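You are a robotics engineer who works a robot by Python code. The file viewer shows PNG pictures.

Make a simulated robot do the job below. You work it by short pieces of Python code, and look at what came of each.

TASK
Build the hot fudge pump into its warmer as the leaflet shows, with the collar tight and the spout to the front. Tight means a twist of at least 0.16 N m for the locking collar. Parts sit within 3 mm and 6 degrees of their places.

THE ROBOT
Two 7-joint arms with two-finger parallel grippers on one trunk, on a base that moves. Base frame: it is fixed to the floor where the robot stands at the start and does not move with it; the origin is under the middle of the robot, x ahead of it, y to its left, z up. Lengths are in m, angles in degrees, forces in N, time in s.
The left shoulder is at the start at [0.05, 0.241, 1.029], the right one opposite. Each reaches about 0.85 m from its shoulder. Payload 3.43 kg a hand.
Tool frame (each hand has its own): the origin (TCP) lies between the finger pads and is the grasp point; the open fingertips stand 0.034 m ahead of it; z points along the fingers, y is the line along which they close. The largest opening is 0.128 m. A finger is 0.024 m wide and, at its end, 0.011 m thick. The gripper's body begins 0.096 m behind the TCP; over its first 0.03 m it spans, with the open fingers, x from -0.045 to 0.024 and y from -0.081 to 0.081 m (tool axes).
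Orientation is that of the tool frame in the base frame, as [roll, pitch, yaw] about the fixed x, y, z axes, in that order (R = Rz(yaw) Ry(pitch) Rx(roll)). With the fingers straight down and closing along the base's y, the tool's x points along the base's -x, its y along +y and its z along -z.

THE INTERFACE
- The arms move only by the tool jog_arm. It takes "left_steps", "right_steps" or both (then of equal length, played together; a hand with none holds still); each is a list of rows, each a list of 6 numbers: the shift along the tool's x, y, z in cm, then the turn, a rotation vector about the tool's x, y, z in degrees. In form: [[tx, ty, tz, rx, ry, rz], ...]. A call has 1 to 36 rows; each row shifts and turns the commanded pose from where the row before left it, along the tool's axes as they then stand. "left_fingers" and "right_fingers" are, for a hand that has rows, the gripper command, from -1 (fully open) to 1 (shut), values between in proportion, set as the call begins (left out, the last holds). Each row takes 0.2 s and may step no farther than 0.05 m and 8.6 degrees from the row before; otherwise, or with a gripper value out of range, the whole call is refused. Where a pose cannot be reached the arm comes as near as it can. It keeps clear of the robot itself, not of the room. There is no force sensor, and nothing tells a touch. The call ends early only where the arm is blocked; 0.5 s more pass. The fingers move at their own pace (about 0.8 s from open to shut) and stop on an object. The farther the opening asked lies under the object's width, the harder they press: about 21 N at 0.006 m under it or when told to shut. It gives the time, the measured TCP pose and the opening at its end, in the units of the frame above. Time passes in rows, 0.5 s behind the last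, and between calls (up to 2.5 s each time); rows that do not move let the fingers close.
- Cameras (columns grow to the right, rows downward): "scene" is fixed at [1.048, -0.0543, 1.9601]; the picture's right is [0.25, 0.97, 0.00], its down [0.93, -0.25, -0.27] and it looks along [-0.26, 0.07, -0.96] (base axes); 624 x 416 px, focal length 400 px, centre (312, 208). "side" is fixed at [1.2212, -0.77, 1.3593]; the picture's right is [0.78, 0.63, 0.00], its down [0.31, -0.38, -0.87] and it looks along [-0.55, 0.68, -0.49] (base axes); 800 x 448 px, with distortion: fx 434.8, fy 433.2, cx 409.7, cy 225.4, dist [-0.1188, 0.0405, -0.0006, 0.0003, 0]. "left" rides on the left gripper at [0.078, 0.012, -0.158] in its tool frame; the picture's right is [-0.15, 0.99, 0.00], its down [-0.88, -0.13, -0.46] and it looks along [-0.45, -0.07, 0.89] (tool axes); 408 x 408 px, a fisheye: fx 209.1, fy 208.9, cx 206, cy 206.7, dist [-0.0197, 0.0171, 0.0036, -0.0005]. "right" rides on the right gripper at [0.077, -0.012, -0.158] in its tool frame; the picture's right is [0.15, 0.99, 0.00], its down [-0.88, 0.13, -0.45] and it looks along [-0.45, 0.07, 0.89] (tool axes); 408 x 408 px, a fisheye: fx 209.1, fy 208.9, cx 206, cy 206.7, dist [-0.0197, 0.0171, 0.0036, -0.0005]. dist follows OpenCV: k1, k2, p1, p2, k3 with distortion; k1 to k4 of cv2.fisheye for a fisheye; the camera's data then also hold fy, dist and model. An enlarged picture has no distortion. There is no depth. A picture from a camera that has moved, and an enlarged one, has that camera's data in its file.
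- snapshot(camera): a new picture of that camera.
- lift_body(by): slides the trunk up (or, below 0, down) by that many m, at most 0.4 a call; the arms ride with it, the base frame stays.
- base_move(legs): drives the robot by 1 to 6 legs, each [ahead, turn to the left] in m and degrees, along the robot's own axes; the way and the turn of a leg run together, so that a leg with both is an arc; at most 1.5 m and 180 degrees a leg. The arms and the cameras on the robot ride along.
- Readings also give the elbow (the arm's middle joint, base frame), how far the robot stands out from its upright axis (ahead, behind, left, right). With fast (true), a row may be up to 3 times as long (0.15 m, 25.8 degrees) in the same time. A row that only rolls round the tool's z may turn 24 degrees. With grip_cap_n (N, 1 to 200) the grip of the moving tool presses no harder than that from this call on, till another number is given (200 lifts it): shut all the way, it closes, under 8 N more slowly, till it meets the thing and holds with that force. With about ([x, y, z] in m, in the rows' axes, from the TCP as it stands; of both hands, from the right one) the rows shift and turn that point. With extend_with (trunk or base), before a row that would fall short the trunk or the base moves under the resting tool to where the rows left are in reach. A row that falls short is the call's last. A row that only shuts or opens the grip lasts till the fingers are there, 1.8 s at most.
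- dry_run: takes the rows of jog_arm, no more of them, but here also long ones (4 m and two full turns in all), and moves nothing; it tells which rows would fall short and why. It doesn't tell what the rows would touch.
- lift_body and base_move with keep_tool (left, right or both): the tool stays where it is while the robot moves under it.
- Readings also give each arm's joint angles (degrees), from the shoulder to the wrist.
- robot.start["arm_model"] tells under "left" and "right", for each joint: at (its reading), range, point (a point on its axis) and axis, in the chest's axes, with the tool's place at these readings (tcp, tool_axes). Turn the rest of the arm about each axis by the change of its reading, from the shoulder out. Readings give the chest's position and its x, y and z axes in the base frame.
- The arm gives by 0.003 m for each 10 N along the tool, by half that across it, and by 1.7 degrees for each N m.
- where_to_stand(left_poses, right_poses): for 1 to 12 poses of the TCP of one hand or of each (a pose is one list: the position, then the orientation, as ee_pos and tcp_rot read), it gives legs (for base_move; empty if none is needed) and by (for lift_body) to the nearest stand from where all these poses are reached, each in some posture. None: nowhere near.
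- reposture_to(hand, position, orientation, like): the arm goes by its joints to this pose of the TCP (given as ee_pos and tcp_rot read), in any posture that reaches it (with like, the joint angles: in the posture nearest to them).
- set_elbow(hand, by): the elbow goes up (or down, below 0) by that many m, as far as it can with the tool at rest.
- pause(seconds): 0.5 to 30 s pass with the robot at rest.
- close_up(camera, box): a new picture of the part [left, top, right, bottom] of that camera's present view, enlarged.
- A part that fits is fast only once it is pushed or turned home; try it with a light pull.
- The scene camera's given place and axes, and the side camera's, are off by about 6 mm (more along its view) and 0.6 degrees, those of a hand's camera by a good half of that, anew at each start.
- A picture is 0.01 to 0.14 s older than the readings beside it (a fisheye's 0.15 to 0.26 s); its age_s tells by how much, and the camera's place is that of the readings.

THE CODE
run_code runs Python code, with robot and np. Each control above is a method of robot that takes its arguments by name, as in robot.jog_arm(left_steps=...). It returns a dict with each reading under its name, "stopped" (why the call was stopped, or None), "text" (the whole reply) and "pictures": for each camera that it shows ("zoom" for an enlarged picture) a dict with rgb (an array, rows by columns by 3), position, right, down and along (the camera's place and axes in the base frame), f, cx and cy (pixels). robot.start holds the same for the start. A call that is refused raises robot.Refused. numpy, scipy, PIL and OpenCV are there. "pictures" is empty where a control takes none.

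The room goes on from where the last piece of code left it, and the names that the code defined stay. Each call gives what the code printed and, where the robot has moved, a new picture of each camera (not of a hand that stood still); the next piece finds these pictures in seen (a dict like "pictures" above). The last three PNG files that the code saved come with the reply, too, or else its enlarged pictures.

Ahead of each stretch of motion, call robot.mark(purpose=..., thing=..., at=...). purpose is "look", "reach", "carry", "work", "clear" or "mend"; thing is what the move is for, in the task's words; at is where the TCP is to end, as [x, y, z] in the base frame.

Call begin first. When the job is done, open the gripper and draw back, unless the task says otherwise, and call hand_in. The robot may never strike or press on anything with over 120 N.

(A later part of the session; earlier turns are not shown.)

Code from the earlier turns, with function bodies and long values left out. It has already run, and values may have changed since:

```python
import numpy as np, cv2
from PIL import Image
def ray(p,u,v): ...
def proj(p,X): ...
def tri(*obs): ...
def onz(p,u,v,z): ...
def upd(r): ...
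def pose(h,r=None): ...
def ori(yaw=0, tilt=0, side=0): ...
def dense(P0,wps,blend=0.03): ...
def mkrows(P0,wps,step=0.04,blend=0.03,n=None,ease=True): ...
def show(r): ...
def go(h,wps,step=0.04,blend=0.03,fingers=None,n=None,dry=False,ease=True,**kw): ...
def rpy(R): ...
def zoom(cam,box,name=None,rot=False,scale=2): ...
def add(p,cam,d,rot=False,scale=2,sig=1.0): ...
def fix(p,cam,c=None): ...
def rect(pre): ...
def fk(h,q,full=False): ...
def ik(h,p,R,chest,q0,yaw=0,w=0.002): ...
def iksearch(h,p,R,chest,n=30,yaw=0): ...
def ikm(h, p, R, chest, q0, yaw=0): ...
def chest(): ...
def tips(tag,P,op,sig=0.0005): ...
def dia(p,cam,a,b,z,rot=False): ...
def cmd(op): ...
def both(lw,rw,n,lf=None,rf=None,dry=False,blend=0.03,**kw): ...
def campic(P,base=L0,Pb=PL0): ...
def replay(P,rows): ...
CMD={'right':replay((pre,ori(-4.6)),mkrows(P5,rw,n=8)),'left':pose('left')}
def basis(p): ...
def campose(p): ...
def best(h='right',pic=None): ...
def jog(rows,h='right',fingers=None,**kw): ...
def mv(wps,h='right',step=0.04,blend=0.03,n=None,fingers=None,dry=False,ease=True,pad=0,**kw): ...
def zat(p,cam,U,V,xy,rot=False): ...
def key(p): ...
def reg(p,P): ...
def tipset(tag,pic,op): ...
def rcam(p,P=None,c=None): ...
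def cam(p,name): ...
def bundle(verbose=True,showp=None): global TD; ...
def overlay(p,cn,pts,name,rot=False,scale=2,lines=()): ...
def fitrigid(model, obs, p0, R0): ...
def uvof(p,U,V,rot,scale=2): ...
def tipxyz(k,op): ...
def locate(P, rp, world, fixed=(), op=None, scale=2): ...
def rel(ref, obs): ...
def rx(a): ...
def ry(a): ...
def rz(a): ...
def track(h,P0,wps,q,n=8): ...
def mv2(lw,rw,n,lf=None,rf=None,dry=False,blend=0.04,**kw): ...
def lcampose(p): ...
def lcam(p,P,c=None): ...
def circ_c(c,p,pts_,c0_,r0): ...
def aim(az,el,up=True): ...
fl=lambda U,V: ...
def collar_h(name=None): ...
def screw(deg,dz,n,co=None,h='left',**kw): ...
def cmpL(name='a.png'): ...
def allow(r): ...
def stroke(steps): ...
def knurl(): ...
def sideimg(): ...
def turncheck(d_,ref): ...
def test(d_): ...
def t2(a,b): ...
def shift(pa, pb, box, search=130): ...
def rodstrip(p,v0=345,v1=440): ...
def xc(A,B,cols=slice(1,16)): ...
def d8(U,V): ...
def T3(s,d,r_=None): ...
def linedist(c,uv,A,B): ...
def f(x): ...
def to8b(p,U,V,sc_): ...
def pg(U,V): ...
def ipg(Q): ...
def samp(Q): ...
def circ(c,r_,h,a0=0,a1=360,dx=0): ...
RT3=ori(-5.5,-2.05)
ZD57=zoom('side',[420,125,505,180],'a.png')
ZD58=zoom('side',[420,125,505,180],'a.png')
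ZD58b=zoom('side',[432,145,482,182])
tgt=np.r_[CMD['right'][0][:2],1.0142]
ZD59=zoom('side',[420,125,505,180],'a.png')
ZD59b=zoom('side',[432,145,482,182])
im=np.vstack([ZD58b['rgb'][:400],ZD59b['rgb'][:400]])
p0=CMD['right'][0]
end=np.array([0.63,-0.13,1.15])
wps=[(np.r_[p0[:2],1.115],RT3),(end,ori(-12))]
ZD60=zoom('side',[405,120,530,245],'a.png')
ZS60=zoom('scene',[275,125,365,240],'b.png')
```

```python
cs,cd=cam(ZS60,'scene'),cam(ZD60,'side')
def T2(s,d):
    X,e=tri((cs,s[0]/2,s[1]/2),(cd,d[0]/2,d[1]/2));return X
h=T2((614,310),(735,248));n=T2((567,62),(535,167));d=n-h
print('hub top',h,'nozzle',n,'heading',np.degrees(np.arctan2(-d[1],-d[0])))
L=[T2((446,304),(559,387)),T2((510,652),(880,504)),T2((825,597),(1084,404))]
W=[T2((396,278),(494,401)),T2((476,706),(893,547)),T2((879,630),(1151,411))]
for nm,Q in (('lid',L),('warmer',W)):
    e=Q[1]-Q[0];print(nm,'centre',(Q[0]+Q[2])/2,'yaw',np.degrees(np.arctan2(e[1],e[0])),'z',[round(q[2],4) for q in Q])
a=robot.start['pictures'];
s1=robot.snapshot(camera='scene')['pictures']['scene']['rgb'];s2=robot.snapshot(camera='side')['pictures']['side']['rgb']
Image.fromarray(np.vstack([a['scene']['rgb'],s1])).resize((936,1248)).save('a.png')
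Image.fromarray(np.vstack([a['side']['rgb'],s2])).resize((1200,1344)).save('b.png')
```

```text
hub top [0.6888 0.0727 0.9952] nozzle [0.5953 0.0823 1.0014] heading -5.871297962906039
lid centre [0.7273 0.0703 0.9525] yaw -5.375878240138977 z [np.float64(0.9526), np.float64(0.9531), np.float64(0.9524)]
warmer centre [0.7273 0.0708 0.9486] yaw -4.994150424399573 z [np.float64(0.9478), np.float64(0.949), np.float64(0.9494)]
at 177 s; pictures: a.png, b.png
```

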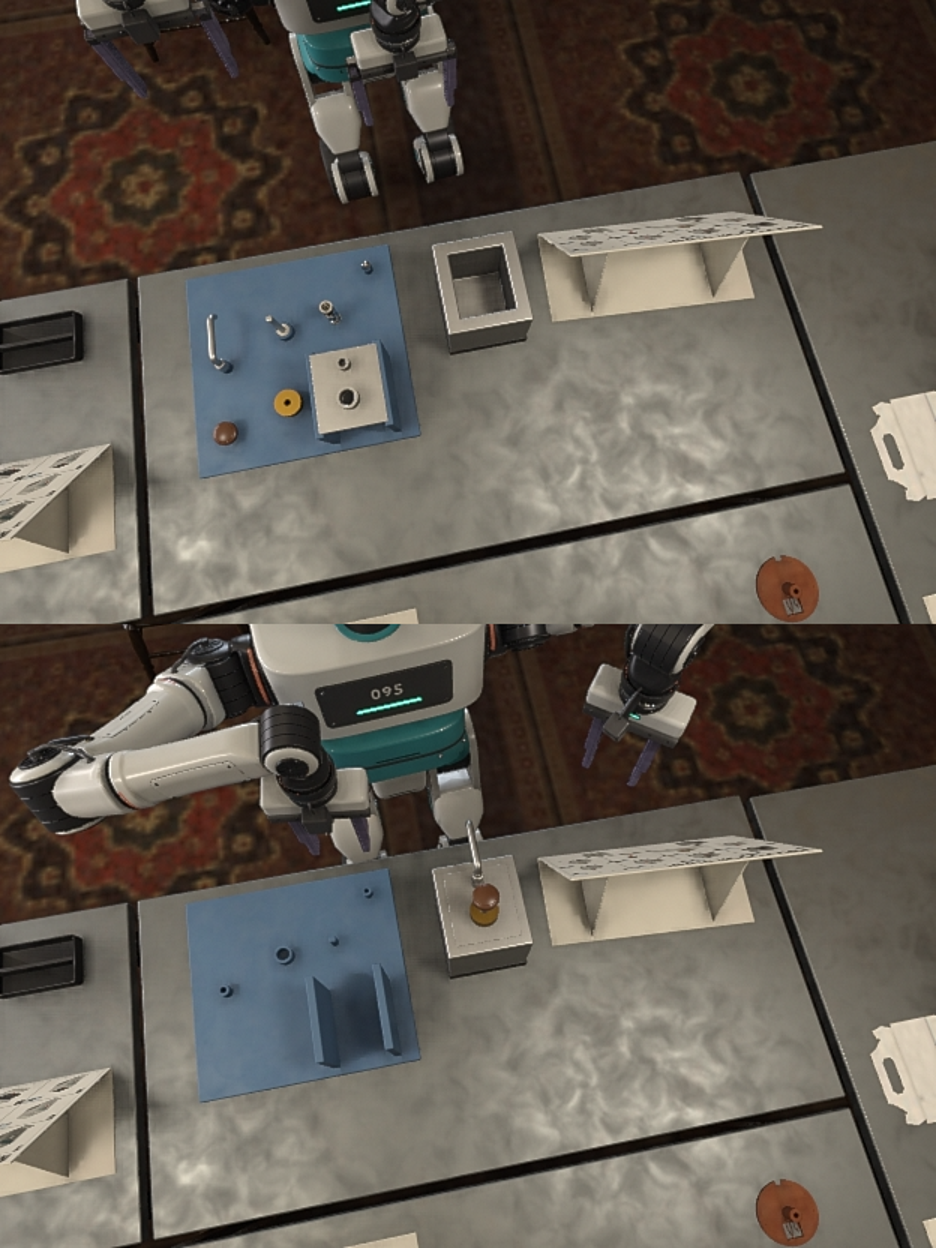

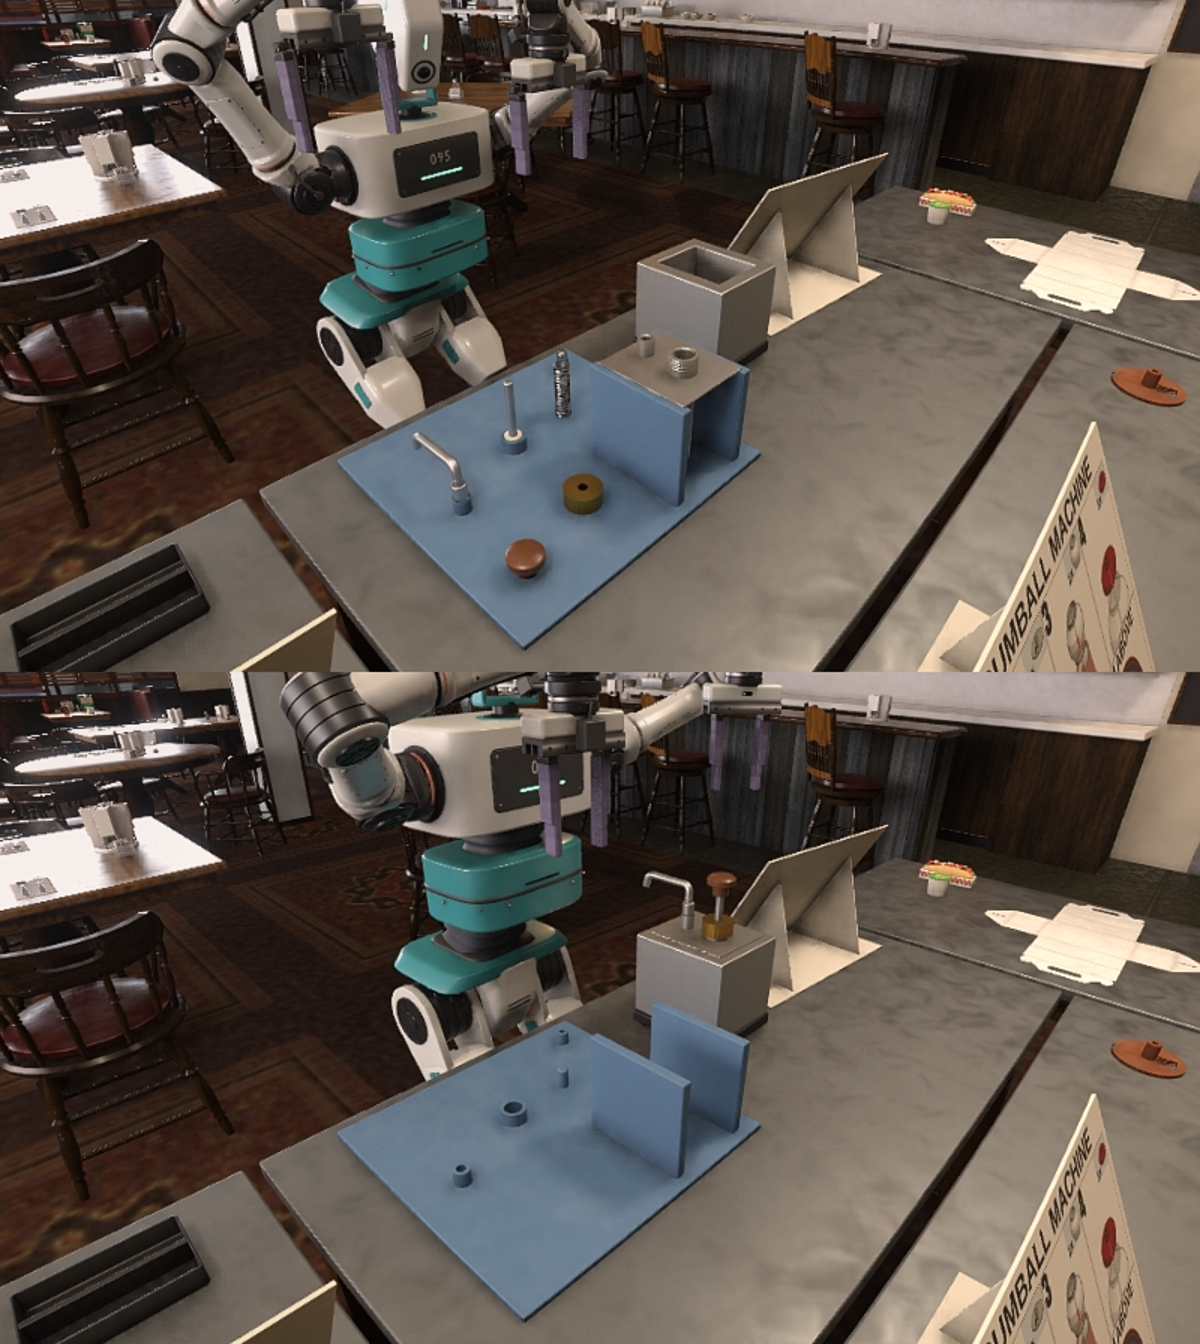

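Request:
hand_in()

```text
Handed in.
```

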